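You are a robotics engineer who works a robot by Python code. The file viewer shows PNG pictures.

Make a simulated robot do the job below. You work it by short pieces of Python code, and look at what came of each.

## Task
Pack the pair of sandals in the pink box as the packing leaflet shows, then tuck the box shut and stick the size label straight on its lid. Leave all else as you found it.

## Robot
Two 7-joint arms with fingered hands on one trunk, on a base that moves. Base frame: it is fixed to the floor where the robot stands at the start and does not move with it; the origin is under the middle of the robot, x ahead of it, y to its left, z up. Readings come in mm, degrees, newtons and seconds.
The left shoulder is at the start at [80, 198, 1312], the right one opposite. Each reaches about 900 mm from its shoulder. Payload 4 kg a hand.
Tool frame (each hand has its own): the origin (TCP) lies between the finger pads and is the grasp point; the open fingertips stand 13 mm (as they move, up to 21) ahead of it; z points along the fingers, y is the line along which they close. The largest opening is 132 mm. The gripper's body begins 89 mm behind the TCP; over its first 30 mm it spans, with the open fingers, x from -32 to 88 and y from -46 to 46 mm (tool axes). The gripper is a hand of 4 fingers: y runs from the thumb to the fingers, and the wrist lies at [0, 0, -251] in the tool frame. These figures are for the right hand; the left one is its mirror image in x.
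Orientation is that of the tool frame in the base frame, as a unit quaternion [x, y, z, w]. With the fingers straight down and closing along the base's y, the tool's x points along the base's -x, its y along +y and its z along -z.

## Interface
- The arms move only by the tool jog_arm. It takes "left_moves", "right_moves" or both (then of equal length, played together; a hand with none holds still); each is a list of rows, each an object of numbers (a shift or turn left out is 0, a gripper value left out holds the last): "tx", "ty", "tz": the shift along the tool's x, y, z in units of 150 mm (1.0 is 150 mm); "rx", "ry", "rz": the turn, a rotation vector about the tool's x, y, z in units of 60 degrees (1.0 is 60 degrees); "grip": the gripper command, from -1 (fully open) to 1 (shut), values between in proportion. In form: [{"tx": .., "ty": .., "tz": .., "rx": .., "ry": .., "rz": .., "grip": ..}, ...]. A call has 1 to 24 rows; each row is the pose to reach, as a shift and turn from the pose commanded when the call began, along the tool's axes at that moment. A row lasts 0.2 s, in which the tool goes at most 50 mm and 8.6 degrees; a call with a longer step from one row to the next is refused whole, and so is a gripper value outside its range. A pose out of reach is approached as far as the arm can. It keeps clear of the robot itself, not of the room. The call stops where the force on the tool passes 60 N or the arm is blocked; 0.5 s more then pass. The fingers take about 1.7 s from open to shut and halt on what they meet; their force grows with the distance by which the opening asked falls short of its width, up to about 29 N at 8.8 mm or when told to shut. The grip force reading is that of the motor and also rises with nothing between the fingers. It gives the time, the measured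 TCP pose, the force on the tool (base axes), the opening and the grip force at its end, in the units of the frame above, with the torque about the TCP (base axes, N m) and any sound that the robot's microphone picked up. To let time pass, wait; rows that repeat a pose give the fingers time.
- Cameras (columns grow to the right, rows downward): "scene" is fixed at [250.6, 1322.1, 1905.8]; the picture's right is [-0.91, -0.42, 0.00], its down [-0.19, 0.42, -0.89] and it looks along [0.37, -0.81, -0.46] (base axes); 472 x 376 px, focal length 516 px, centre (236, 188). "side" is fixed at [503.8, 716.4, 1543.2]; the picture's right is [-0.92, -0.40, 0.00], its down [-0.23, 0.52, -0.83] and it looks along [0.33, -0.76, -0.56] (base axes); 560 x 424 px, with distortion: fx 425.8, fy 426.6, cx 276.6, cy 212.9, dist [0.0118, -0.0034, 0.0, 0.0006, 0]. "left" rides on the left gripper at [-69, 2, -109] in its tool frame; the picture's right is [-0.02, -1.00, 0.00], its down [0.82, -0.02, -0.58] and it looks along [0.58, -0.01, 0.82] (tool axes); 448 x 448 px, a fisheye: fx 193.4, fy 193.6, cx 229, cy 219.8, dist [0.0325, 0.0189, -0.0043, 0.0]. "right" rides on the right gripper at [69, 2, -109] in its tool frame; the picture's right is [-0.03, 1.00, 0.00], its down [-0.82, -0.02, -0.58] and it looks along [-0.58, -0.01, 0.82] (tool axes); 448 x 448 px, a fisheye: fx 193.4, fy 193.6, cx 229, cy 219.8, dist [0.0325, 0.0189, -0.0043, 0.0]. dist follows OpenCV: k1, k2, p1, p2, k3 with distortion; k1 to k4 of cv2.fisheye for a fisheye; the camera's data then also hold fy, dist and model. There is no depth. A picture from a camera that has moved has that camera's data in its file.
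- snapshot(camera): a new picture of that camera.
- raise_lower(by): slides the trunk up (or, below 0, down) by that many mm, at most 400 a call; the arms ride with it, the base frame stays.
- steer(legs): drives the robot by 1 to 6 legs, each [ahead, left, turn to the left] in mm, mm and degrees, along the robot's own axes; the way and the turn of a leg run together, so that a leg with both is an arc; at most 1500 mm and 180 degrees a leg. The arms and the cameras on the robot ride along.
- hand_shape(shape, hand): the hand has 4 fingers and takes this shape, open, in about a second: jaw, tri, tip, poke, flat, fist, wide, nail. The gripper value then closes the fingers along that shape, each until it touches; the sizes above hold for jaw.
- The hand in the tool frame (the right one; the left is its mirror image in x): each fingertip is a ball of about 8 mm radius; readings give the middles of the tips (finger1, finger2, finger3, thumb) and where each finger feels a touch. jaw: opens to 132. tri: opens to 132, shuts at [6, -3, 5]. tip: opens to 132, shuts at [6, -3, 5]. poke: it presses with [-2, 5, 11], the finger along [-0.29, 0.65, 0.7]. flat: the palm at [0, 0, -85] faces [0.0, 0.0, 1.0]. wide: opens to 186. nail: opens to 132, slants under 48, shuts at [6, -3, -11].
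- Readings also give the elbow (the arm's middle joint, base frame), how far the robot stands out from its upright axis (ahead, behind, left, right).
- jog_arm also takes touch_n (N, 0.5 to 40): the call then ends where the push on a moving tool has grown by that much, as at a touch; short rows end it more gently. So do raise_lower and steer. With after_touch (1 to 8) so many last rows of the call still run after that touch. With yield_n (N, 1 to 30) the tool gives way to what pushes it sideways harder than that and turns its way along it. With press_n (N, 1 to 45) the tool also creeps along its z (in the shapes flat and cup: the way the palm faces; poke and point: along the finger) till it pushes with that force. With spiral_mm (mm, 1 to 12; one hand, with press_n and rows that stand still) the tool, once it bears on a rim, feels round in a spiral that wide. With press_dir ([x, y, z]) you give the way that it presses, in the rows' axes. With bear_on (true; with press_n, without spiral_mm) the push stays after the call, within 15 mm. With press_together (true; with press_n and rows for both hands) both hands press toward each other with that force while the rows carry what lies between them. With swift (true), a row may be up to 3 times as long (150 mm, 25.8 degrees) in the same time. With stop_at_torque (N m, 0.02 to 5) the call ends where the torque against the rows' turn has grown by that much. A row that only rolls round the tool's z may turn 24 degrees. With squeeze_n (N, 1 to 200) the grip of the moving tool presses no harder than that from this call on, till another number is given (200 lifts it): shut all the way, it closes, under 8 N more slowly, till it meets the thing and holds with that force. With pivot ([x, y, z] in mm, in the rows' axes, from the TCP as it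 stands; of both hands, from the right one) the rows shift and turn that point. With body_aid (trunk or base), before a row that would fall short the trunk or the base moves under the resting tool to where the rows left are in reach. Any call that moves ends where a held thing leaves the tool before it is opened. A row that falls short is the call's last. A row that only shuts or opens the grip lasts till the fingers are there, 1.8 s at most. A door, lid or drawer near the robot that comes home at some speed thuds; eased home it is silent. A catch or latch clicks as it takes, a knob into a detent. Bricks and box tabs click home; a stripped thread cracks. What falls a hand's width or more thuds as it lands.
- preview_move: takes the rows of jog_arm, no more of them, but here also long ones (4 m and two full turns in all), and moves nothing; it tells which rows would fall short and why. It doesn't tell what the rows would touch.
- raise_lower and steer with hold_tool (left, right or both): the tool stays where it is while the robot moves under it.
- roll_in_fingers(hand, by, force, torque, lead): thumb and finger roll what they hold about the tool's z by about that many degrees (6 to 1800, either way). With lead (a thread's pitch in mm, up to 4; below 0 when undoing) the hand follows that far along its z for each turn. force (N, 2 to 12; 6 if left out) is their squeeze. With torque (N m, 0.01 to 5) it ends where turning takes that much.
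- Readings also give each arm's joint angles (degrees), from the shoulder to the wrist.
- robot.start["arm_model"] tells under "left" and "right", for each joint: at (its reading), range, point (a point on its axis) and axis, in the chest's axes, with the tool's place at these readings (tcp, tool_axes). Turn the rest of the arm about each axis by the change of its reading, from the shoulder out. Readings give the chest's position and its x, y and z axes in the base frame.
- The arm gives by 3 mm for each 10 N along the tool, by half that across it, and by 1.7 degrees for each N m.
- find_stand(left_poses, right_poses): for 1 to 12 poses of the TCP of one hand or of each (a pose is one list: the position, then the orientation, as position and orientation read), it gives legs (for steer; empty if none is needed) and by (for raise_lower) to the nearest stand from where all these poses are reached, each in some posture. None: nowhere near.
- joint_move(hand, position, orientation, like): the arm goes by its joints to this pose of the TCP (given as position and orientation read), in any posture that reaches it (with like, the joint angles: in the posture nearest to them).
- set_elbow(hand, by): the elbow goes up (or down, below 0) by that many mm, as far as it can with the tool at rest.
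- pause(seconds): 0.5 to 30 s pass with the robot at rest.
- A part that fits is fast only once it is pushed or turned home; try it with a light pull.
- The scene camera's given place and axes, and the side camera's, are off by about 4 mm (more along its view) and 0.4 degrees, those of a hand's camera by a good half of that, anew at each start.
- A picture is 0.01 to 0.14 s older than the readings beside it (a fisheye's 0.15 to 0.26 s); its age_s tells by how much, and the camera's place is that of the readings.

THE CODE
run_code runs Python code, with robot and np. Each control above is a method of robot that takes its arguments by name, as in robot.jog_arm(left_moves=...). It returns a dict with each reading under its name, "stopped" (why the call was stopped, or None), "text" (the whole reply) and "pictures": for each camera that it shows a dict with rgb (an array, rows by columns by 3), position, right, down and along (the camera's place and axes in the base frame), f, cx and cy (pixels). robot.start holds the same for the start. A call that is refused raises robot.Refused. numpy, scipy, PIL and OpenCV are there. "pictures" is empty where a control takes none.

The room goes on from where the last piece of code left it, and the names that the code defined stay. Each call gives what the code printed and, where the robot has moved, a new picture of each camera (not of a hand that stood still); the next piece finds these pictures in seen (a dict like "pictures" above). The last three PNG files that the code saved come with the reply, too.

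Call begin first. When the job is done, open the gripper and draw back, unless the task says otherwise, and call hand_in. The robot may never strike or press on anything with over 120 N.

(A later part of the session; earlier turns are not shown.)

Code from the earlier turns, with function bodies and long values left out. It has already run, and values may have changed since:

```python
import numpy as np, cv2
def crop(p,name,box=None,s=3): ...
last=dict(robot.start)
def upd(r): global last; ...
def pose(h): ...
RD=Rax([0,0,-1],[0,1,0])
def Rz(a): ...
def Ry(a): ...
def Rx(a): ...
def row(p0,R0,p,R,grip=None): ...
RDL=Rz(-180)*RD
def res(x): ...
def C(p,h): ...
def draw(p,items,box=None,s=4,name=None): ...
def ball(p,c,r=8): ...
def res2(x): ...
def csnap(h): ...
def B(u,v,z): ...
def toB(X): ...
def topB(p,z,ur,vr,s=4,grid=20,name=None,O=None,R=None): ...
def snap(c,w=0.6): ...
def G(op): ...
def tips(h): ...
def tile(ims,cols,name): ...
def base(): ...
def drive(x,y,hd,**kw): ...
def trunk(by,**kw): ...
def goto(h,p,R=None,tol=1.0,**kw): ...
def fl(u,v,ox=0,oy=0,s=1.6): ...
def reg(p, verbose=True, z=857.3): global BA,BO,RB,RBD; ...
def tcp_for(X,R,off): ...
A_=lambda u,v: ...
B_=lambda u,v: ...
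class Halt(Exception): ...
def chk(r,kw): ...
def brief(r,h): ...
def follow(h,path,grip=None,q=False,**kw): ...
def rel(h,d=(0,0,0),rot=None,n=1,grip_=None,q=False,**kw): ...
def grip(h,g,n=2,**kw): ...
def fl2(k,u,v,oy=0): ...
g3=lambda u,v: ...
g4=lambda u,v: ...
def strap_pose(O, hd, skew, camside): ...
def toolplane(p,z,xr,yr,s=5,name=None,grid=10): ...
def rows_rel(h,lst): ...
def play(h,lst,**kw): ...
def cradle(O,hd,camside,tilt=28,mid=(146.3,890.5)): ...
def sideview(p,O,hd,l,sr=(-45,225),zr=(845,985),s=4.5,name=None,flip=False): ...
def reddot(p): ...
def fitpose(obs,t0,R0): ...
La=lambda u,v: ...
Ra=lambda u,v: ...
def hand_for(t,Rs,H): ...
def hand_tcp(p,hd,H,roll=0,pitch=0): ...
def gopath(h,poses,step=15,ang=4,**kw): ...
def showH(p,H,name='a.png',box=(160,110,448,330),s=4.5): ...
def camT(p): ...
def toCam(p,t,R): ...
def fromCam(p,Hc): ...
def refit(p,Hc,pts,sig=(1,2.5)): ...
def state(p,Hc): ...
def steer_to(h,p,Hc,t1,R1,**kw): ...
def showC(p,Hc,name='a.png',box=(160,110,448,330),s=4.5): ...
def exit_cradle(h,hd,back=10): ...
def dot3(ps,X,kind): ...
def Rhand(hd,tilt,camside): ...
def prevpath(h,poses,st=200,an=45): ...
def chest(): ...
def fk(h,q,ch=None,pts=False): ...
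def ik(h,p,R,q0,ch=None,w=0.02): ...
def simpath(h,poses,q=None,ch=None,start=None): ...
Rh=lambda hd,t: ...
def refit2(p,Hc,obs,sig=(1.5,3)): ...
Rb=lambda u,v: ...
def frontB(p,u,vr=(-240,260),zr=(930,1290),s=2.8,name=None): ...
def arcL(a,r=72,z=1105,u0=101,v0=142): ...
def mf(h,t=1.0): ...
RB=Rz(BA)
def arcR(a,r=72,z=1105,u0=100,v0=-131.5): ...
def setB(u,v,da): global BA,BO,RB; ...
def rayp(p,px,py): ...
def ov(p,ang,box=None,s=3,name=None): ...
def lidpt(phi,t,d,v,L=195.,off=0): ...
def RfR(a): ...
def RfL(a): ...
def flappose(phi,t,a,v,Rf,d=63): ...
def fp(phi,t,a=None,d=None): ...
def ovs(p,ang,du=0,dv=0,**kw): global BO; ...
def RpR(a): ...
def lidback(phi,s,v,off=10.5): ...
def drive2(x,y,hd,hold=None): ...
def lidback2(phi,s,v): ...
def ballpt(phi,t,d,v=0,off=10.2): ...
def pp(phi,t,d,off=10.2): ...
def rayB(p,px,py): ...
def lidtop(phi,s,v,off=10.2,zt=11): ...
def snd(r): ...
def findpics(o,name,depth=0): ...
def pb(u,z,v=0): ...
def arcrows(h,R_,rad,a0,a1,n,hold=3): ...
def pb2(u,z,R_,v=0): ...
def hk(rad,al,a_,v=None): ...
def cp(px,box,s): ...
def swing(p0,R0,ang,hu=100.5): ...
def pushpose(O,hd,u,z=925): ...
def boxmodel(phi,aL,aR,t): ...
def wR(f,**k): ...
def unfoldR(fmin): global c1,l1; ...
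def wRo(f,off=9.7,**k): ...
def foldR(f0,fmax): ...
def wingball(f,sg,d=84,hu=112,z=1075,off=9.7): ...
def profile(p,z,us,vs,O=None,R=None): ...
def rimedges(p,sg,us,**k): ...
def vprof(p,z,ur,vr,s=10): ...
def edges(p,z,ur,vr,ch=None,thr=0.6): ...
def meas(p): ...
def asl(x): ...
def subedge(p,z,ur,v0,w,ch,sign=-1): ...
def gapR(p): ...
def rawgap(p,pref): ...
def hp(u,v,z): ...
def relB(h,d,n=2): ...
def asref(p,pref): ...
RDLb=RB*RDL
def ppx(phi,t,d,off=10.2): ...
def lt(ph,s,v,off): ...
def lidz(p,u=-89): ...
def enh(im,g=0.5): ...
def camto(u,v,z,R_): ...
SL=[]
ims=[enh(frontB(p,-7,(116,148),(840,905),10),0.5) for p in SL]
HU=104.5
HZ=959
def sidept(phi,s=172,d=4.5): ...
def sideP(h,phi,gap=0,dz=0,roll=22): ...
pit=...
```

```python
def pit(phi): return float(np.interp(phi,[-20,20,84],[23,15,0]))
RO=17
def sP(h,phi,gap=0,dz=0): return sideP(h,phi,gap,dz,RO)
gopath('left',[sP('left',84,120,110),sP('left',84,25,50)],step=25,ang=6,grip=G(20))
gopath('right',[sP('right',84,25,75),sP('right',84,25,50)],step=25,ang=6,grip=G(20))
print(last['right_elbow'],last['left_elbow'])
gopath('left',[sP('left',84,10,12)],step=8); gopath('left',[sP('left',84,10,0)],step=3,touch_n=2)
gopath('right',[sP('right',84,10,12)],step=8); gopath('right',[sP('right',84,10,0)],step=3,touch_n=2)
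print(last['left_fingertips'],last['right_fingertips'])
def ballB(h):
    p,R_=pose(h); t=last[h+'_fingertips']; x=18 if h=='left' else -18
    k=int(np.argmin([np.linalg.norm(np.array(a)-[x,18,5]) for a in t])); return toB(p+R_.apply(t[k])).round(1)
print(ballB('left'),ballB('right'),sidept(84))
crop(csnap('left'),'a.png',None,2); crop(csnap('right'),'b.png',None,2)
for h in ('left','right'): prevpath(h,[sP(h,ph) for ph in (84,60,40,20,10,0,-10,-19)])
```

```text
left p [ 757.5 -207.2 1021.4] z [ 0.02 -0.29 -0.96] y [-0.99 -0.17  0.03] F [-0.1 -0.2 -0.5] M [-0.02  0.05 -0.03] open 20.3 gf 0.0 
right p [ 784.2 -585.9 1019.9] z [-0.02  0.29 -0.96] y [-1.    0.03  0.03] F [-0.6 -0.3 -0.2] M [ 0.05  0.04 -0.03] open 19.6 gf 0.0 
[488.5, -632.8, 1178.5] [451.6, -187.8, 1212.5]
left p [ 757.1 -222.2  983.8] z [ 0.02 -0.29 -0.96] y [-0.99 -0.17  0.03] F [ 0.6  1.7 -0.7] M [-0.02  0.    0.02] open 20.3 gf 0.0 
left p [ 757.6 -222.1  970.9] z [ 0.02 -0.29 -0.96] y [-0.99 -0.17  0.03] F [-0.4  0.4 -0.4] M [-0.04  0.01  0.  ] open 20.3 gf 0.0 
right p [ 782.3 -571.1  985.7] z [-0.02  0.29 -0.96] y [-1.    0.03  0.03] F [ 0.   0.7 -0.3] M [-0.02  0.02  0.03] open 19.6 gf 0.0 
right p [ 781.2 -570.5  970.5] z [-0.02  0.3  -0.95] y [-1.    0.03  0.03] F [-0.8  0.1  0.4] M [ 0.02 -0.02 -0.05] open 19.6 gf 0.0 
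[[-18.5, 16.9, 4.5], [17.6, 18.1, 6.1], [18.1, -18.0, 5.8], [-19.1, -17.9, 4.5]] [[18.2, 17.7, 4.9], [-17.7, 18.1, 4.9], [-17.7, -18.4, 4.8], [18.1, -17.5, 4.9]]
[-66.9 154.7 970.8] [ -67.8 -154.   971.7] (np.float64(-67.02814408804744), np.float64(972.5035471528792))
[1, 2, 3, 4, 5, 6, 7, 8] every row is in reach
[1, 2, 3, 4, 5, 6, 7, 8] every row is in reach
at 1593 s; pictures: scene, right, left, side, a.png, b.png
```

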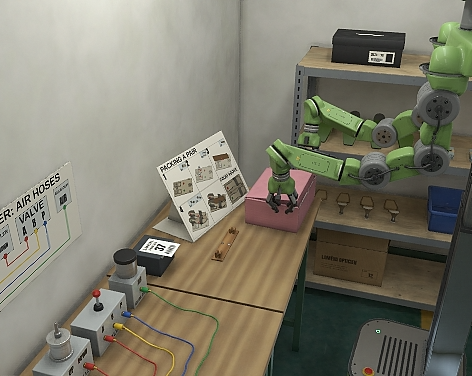

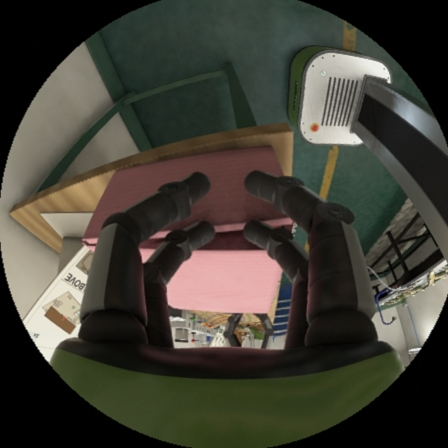

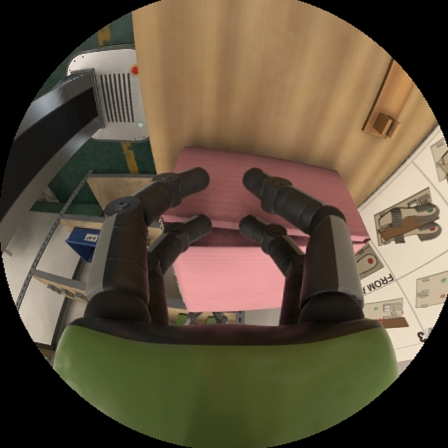

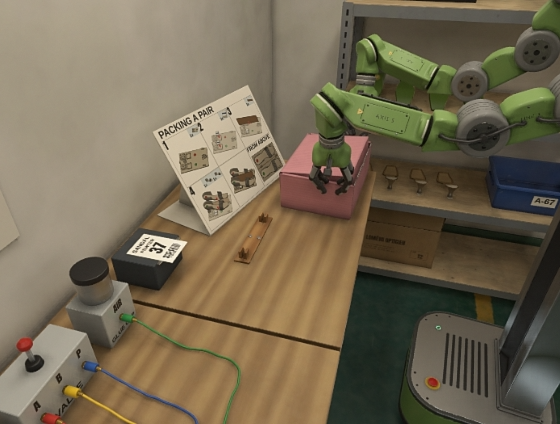

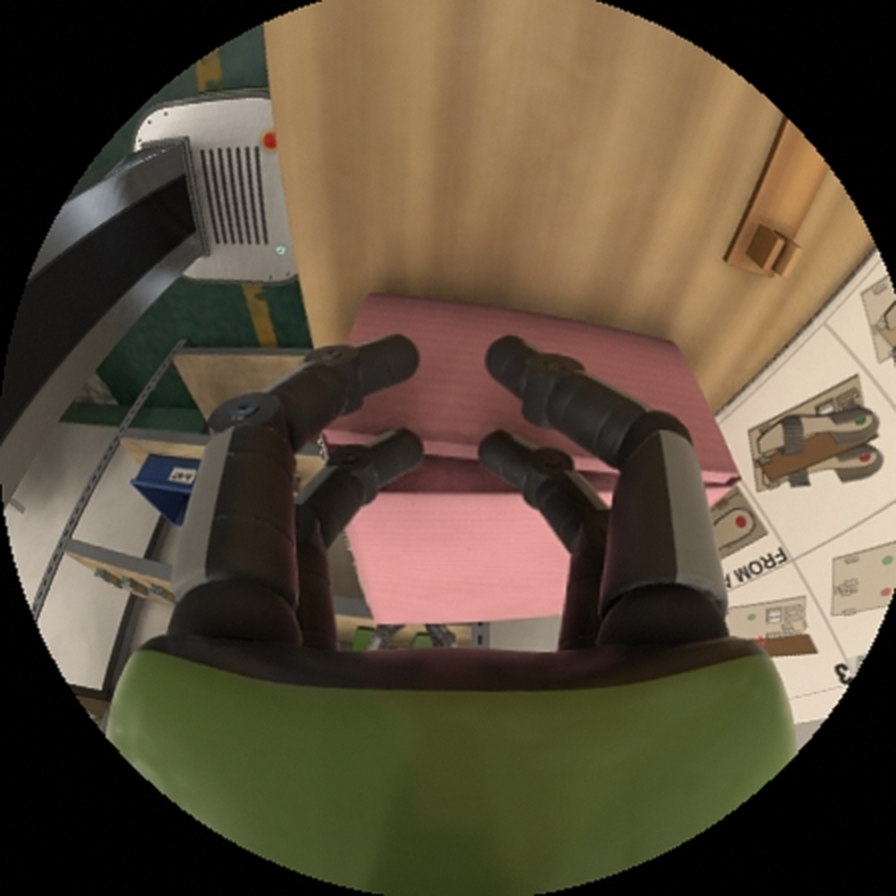

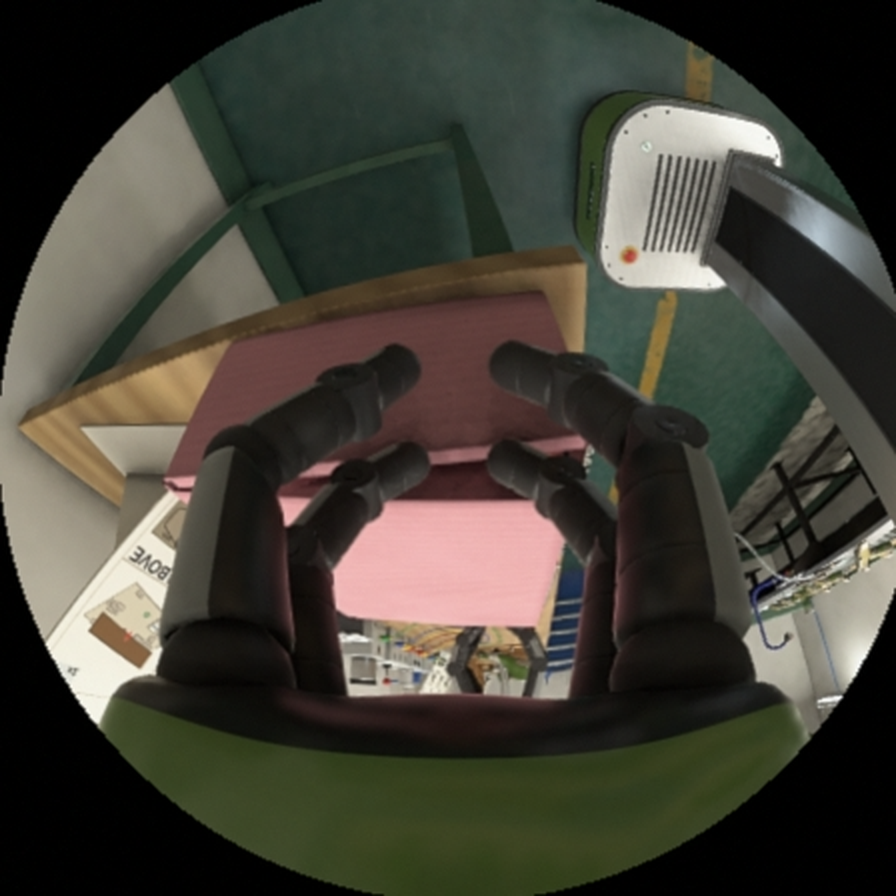

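```python
def dualrel(dl,dr,n=2,**kw):
    mv={}
    for h,d in (('left',dl),('right',dr)):
        t=pose(h)[1].inv().apply(RB.apply(d))/150
        mv[h+'_moves']=[{'tx':float(t[0]*min(1,(i+1)/n)),'ty':float(t[1]*min(1,(i+1)/n)),'tz':float(t[2]*min(1,(i+1)/n))} for i in range(n+1)]
    return upd(robot.jog_arm(**mv,**kw))
def mf2(t=0.6):
    r=robot.pause(seconds=t); 
    for h in ('left','right'): print('  ',h,'F',RB.inv().apply(r[h+'_mean force']).round(1),'ball',ballB(h),r.get(h+'_touch'))
    return r
dualrel([0,-6,1.8],[0,6,1.2],3); mf2()
done={'left':False,'right':False}
for k in range(7):
    dualrel([0,0 if done['left'] else -1,0],[0,0 if done['right'] else 1,0]); r=mf2()
    for h in done: done[h]=done[h] or bool(r.get(h+'_touch'))
    if all(done.values()): break
```

```text
left F [ 0.3 -0.2 -0. ] ball [-66.3 148.1 972.4] None
   right F [ 0.2 -0.2 -0.2] ball [ -68.3 -148.3  973.2] None
   left F [-0.  -0.4 -0.1] ball [-66.9 147.1 971.8] None
   right F [-0.1 -0.2 -0.1] ball [ -67.7 -148.   973. ] None
   left F [ 0.  -0.4  0. ] ball [-67.4 146.5 973. ] None
   right F [ 0.1  0.1 -0. ] ball [ -68.3 -147.1  972.9] None
   left F [-0.1  0.3  0.1] ball [-66.9 145.4 971.7] None
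   right F [-0.1 -0.2 -0.2] ball [ -68.4 -146.6  973. ] None
   left F [ 0.1 -0.3  0. ] ball [-66.5 145.4 972.7] None
   right F [-0.1 -0.7  0.3] ball [ -67.1 -145.5  973.5] [None, [-24.7, 19.2, 7.8], None, None]
   left F [-0.5  0.4 -0.1] ball [-66.2 145.1 972.9] None
   right F [-0.4 -1.1  0.4] ball [ -67.1 -145.4  973.5] [None, [-25.2, 19.0, 7.0], None, None]
   left F [ 0.9  1.1 -0.2] ball [-65.6 145.1 972.9] [None, [24.0, 18.0, 8.1], None, None]
   right F [-0.2 -1.5  0.8] ball [ -67.1 -145.4  973.7] [None, [-24.9, 18.5, 8.1], None, None]
at 1603 s; pictures: scene, right, left, side
```

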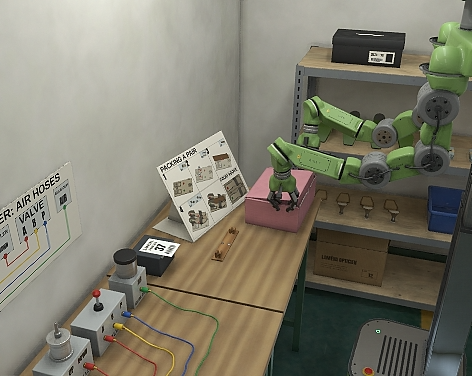

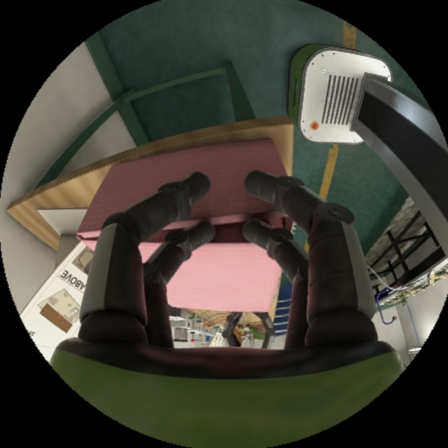

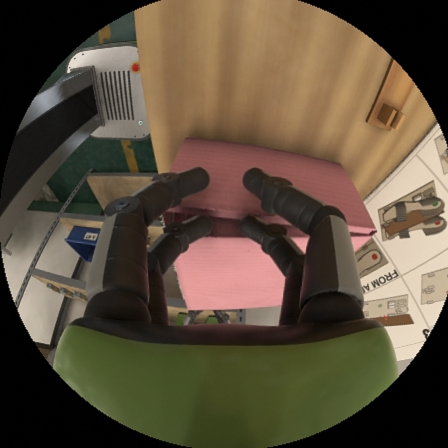

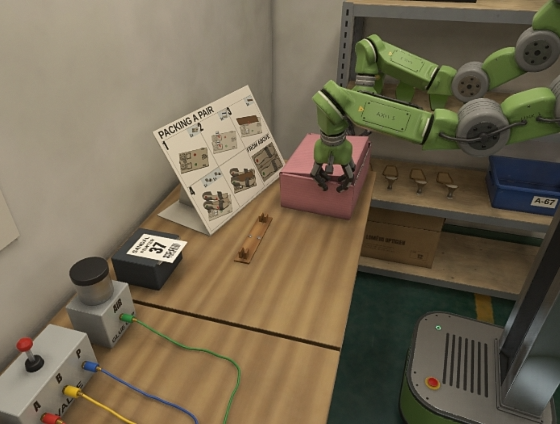

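```python
dualrel([0,-1.5,0],[0,1.5,0]); mf2()
def dualarc(ph0,ph1,dph=1.5,**kw):
    n=int(np.ceil(abs(ph1-ph0)/dph)); assert n<=24
    mv={}
    for h in ('left','right'):
        p0,R0=sP(h,ph0)
        mv[h+'_moves']=[row(p0,R0,*sP(h,ph)) for ph in np.linspace(ph0,ph1,n+1)[1:]]
    r=upd(robot.jog_arm(**mv,**kw)); 
    if r['stopped'] or 'out of reach' in r['text']: print('STOP',r['stopped'],[l for l in r['text'].split('\n') if 'reach' in l])
    snd(r); return r
dualarc(84,74,1.0); mf2(); print(sidept(74))
crop(snap('side',0),'b.png',(260,80,420,240),6)
```

```text
left F [ 0.6  4.1 -0.6] ball [-67.  141.8 973.2] [None, [24.1, 17.9, 9.7], None, None]
   right F [-0.4 -5.2  0.2] ball [ -67.9 -144.1  974.1] [None, [-23.7, 17.2, 11.9], None, None]
   left F [-0.1  4.3 -1. ] ball [ -63.3  141.9 1002.5] [None, [24.3, 18.1, 10.2], None, None]
   right F [ 0.3 -4.1  0.3] ball [ -62.5 -143.4 1000.7] [None, [-24.3, 18.2, 11.3], None, None]
(np.float64(-62.07737980256734), np.float64(1002.0839475688014))
at 1608 s; pictures: scene, right, left, side, b.png
```

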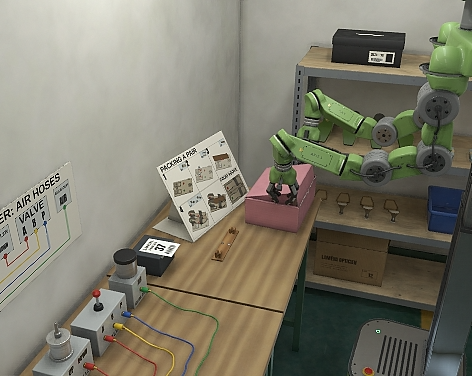

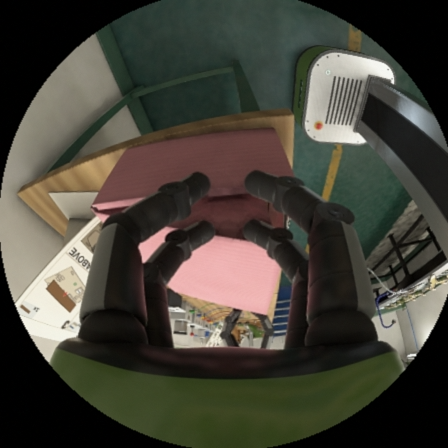

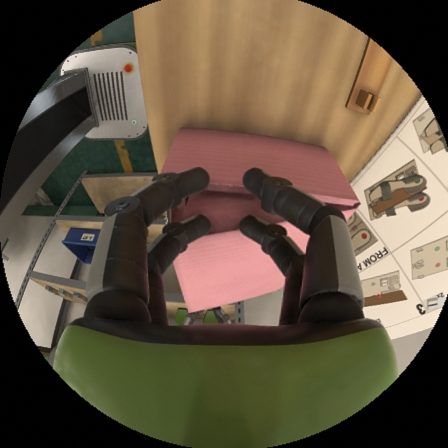

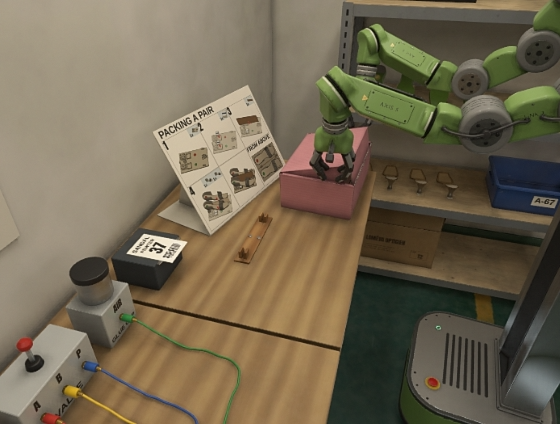

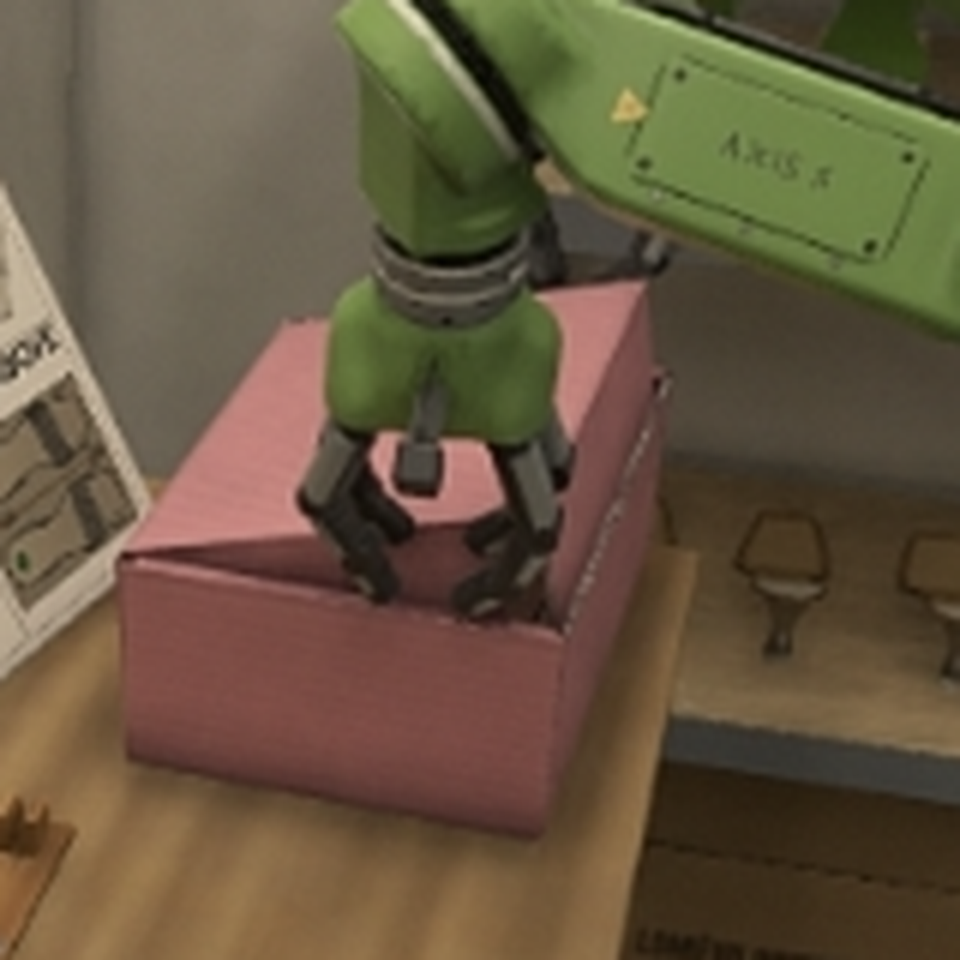

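```python
dualarc(74,60,1.0); mf2(); print(sidept(60))
dualarc(60,42,1.5); mf2(); print(sidept(42))
crop(snap('side',0),'b.png',(240,50,420,240),5)
crop(csnap('right'),'a.png',None,2)
```

```text
left F [-0.4  5.1 -0.6] ball [ -46.6  142.1 1040.4] [None, [24.5, 18.2, 12.3], None, None]
   right F [ 0.  -3.7  0.2] ball [ -47.3 -142.4 1042.2] [None, [-23.9, 17.7, 11.2], None, None]
(np.float64(-46.70636945092343), np.float64(1041.10288568297))
   left F [-1.   3.9 -1.1] ball [ -14.6  141.1 1084.6] [None, [24.1, 18.2, 11.2], None, None]
   right F [-0.8 -3.2  0.4] ball [ -14.1 -143.3 1085.1] [None, [-24.4, 18.1, 10.4], None, None]
(np.float64(-13.934616008371886), np.float64(1083.8098222534968))
at 1615 s; pictures: scene, right, left, side, b.png, a.png
```

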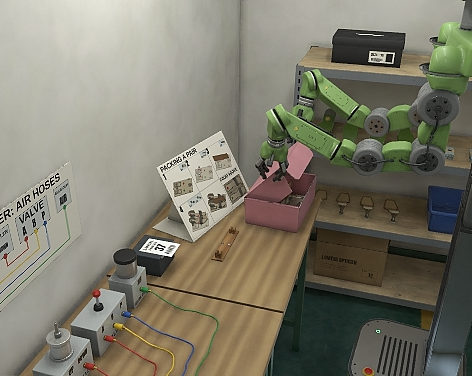

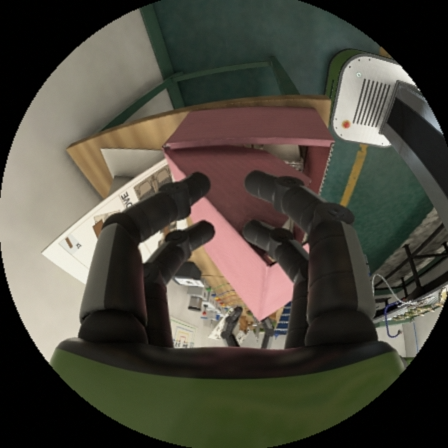

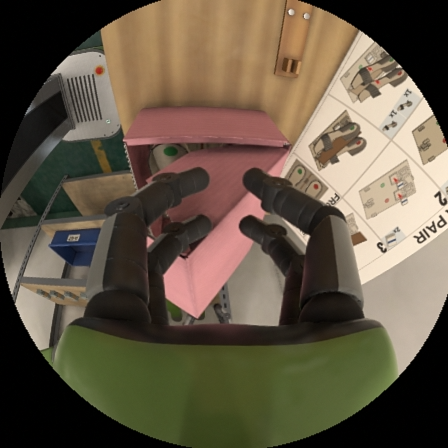

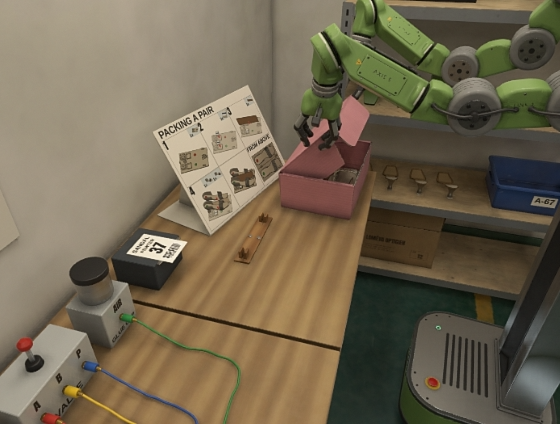

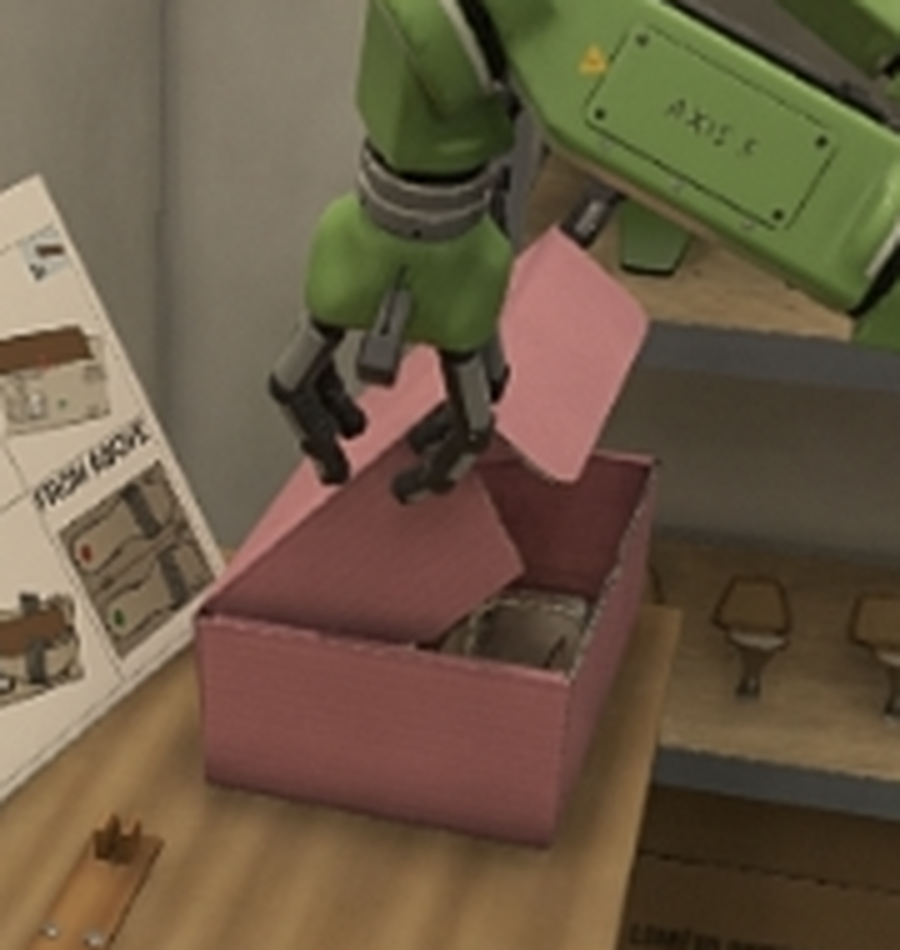

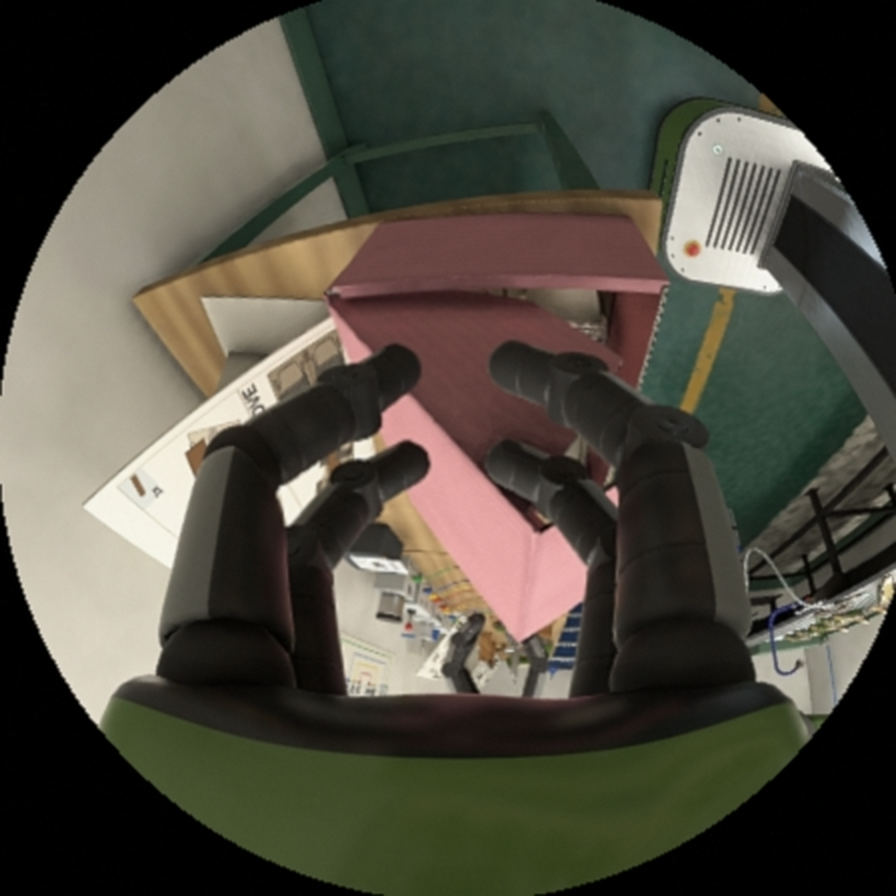

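```python
dualarc(42,20,1.5); mf2(); print(sidept(20))
dualarc(20,2,1.5); mf2(); print(sidept(2))
crop(snap('side',0),'b.png',(240,40,420,240),5)
crop(csnap('right'),'a.png',None,2); crop(csnap('left'),'c.png',None,2)
```

```text
left F [ 0.3  3.8 -0.8] ball [  41.   140.4 1120.3] [None, [24.3, 16.6, 12.6], None, None]
   right F [-0.8 -3.4  0.5] ball [  39.9 -143.6 1121.3] [None, [-23.6, 16.5, 13.0], None, None]
(np.float64(41.443918554448395), np.float64(1119.0880401302109))
   left F [-0.4  3.9  0.7] ball [  92.5  141.3 1131.9] [None, [22.9, 17.1, 13.6], None, None]
   right F [-0.6 -3.8  0.2] ball [  93.9 -144.2 1131.2] [None, [-23.9, 16.8, 13.0], None, None]
(np.float64(94.0000278455839), np.float64(1130.7381745121231))
at 1624 s; pictures: scene, right, left, side, b.png, a.png, c.png
```

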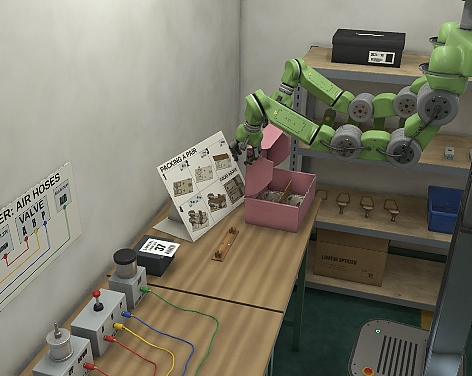

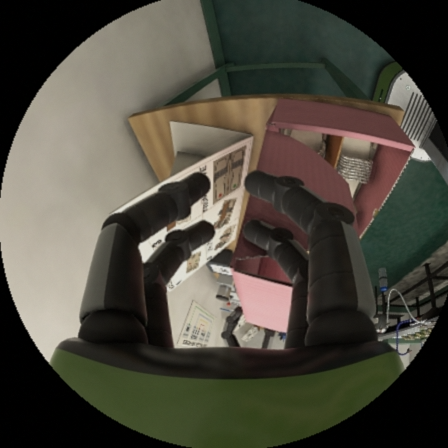

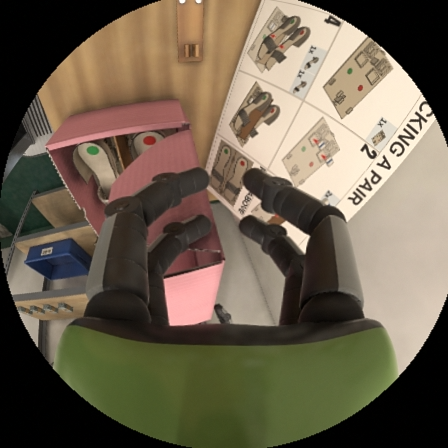

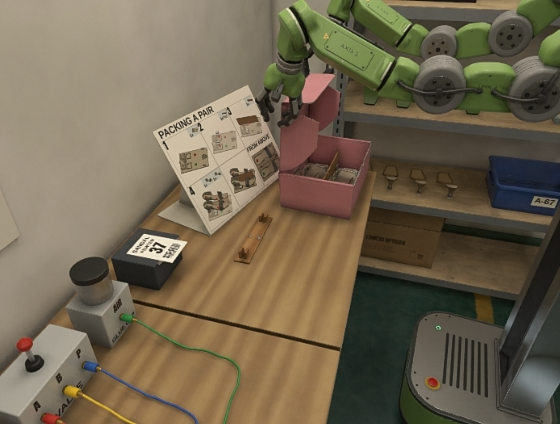

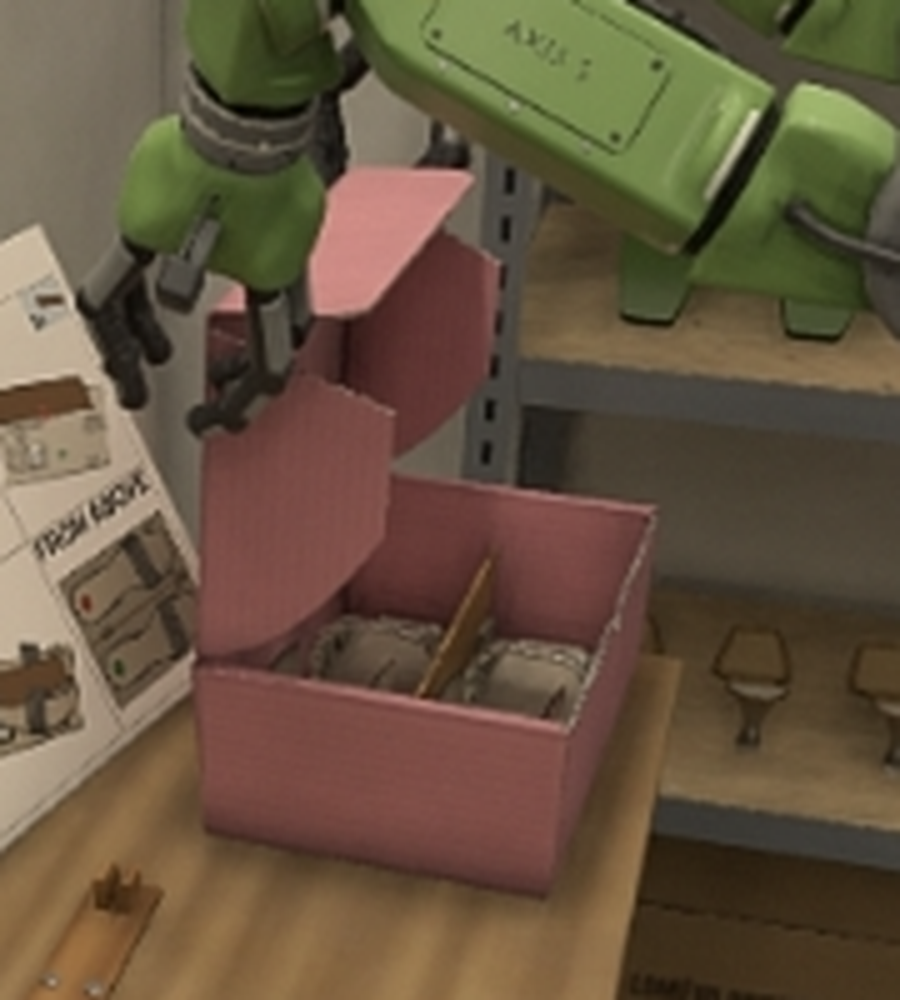

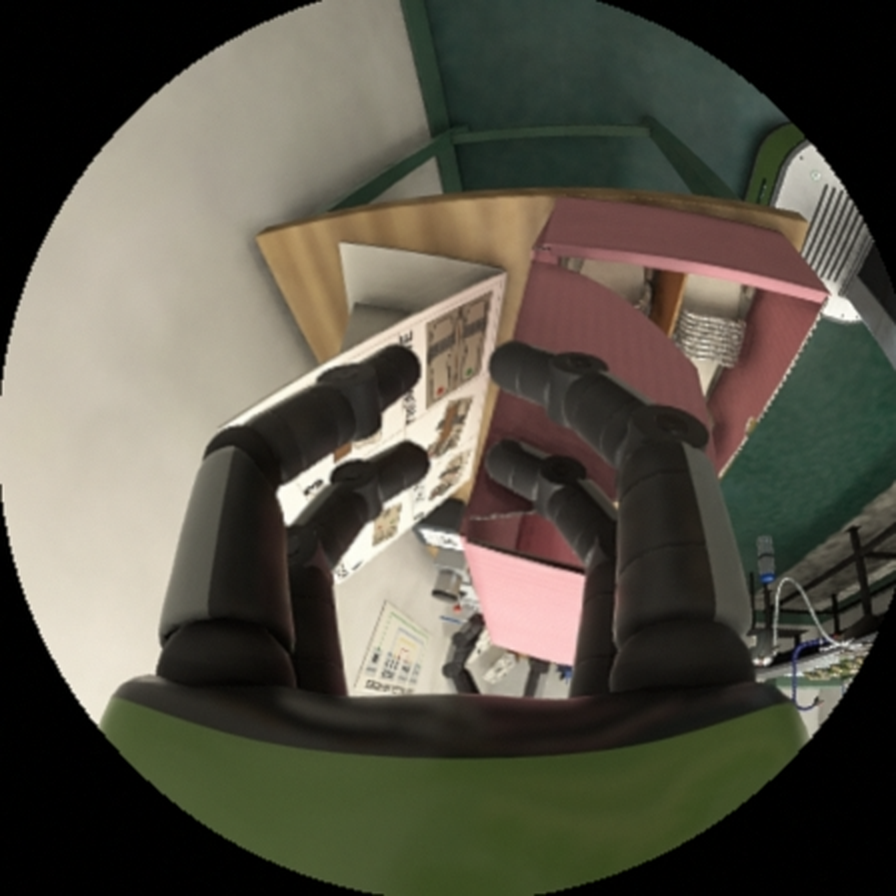

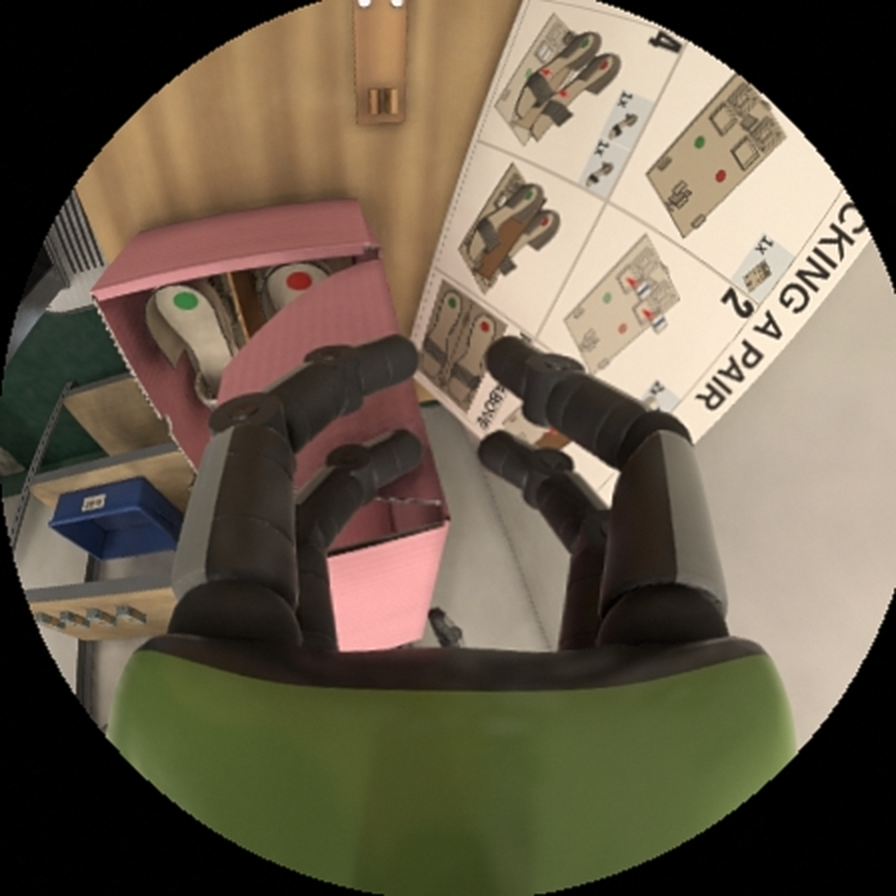

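```python
dualarc(2,-19,1.5); mf2(); print(sidept(-19))
dualarc(-19,-5,1.5); r=mf2()
dualrel([0,4,0],[0,-4,0],4); dualrel([0,20,0],[0,-20,0],4); mf2()
pl=csnap('left'); pr=csnap('right')
ov(pl,(-5,88.5,88,77),None,2,'a.png'); ov(pr,(-5,88.5,88,77),None,2,'b.png')
```

```text
left F [-0.6  3.8 -0.4] ball [ 156.5  140.2 1122.9] [None, [23.4, 16.8, 14.3], None, None]
   right F [-0.1 -4.6  0.2] ball [ 155.7 -144.7 1124.3] [None, [-22.8, 17.7, 14.3], None, None]
(np.float64(156.24288897643402), np.float64(1123.0942516981397))
   left F [-1.1  3.5  0.5] ball [ 116.   140.7 1131.5] [None, [22.6, 17.6, 14.2], None, None]
   right F [ 0.5 -3.6  0.6] ball [ 115.6 -143.3 1131.7] [None, [-22.7, 16.9, 14.5], None, None]
   left F [ 0.1 -0.2 -0.1] ball [ 116.4  163.4 1130.9] None
   right F [-0.3 -0.4 -0.4] ball [ 115.5 -166.1 1130.8] None
at 1636 s; pictures: scene, right, left, side, a.png, b.png
```

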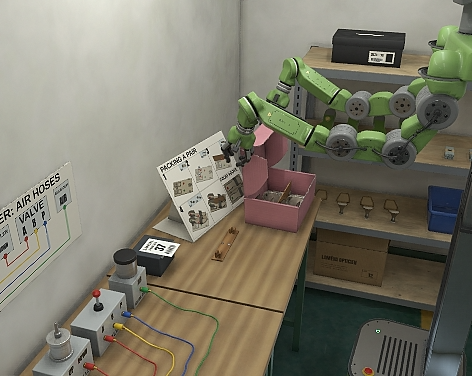

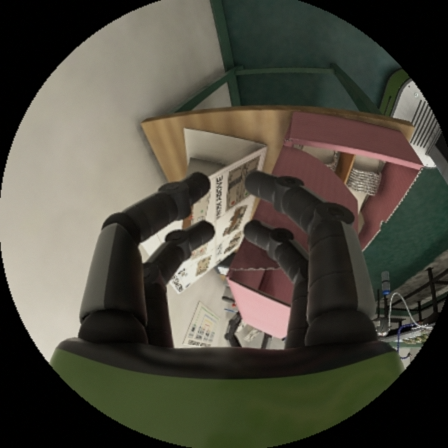

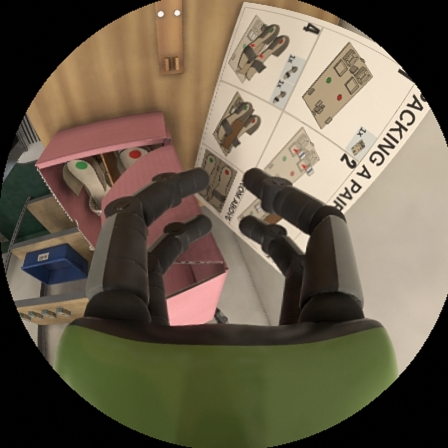

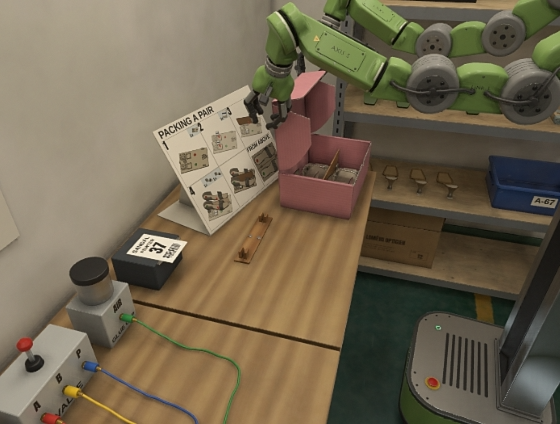

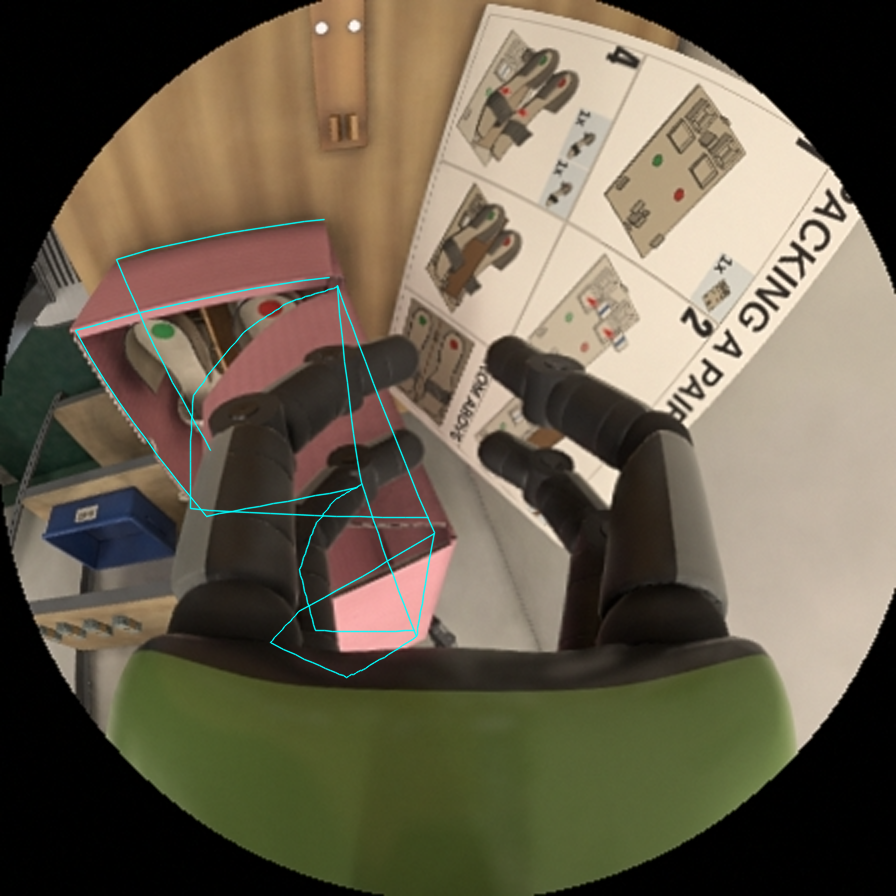

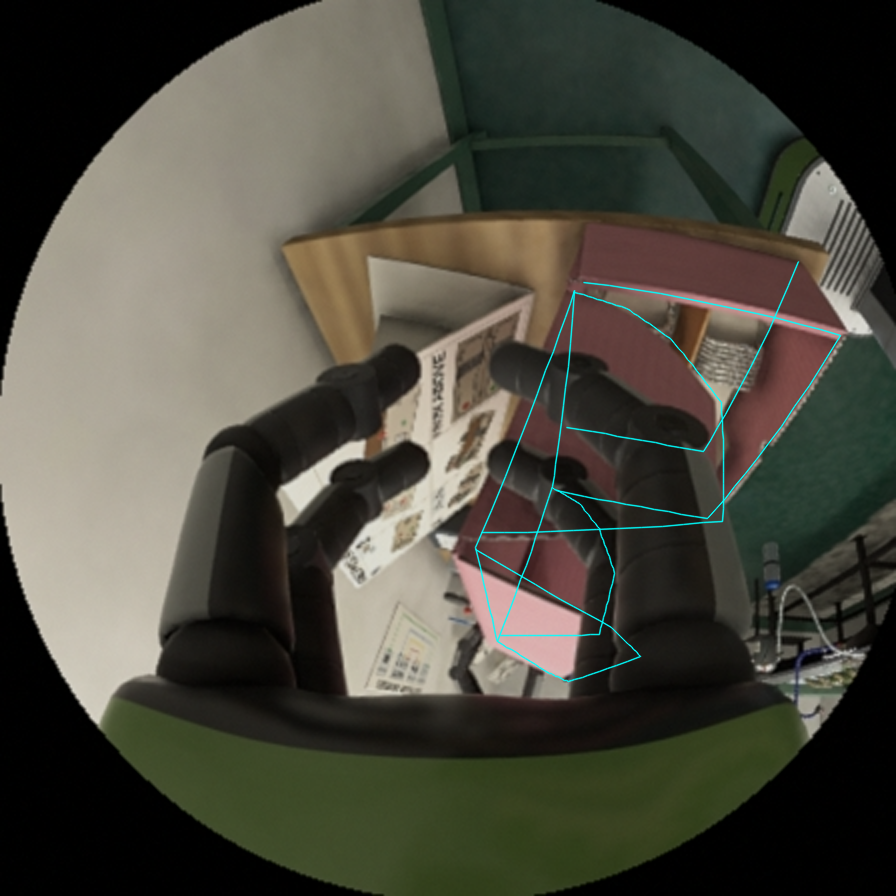

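```python
dualrel([0,25,0],[0,-25,0],3)
gopath('left',[(B(-30,280,1110),RB*Ry(-10)*Rx(-10)*Rz(-84)*RDL),(B(-26,480,1100),RB*Ry(-10)*Rz(-40)*RDL)],step=25,ang=6)
gopath('right',[(B(-50,-215,1090),RB*Ry(-10)*Rx(10)*Rz(84)*RD),(B(-60,-190,1050),RpR(8))],step=20,ang=6,grip=G(40))
print(last['right_elbow'])
shots3={}
for k,v in (('R',-139.5),('C',0),('L',133)):
    gopath('right',[(B(-35,v,1020),RpR(8))],step=20)
    shots3[k]=csnap('right'); print(k,toB(shots3[k]['position']).round(1))
crop(shots3['C'],'a.png',None,2.4)
tile([frontB(shots3[k],14,vr,(940,1090),7) for k,vr in (('L',(105,165)),('R',(-165,-105)))],2,'b.png')
tile([topB(shots3[k],872,(-90,30),vr,10,10) for k,vr in (('L',(110,160)),('R',(-160,-110)))],2,'c.png')
```

```text
left p [ 762.2   83.5 1101.9] z [ 0.17  0.01 -0.98] y [-0.58 -0.81 -0.11] F [ 0.7 -0.7 -0.1] M [0.03 0.02 0.  ] open 19.9 gf 0.1 
right p [ 773.6 -586.2 1050.1] z [ 0.14  0.   -0.99] y [-0.07  1.   -0.  ] F [ 0.3  0.6 -0.4] M [-0.02 -0.05 -0.02] open 39.7 gf 0.0 
[459.4, -605.3, 1162.3]
right p [ 793.8 -534.3 1019.1] z [ 0.14  0.01 -0.99] y [-0.07  1.    0.  ] F [ 0.9 -0.7  0. ] M [-0.01  0.    0.01] open 39.7 gf 0.0 
R [-118.  -135.8 1113.4]
right p [ 786.5 -396.4 1021. ] z [ 0.14  0.01 -0.99] y [-0.07  1.    0.  ] F [0.5 1.3 0.3] M [ 0.02 -0.03  0.01] open 39.7 gf 0.0 
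C [-115.2    3.4 1113.3]
right p [ 776.3 -264.6 1019.9] z [ 0.14  0.02 -0.99] y [-0.07  1.    0.  ] F [ 0.3 -0.1  0.9] M [-0.01 -0.01  0.  ] open 39.8 gf 0.2 
L [-117.4  134.4 1114.1]
at 1656 s; pictures: scene, right, left, side, a.png, b.png, c.png
```

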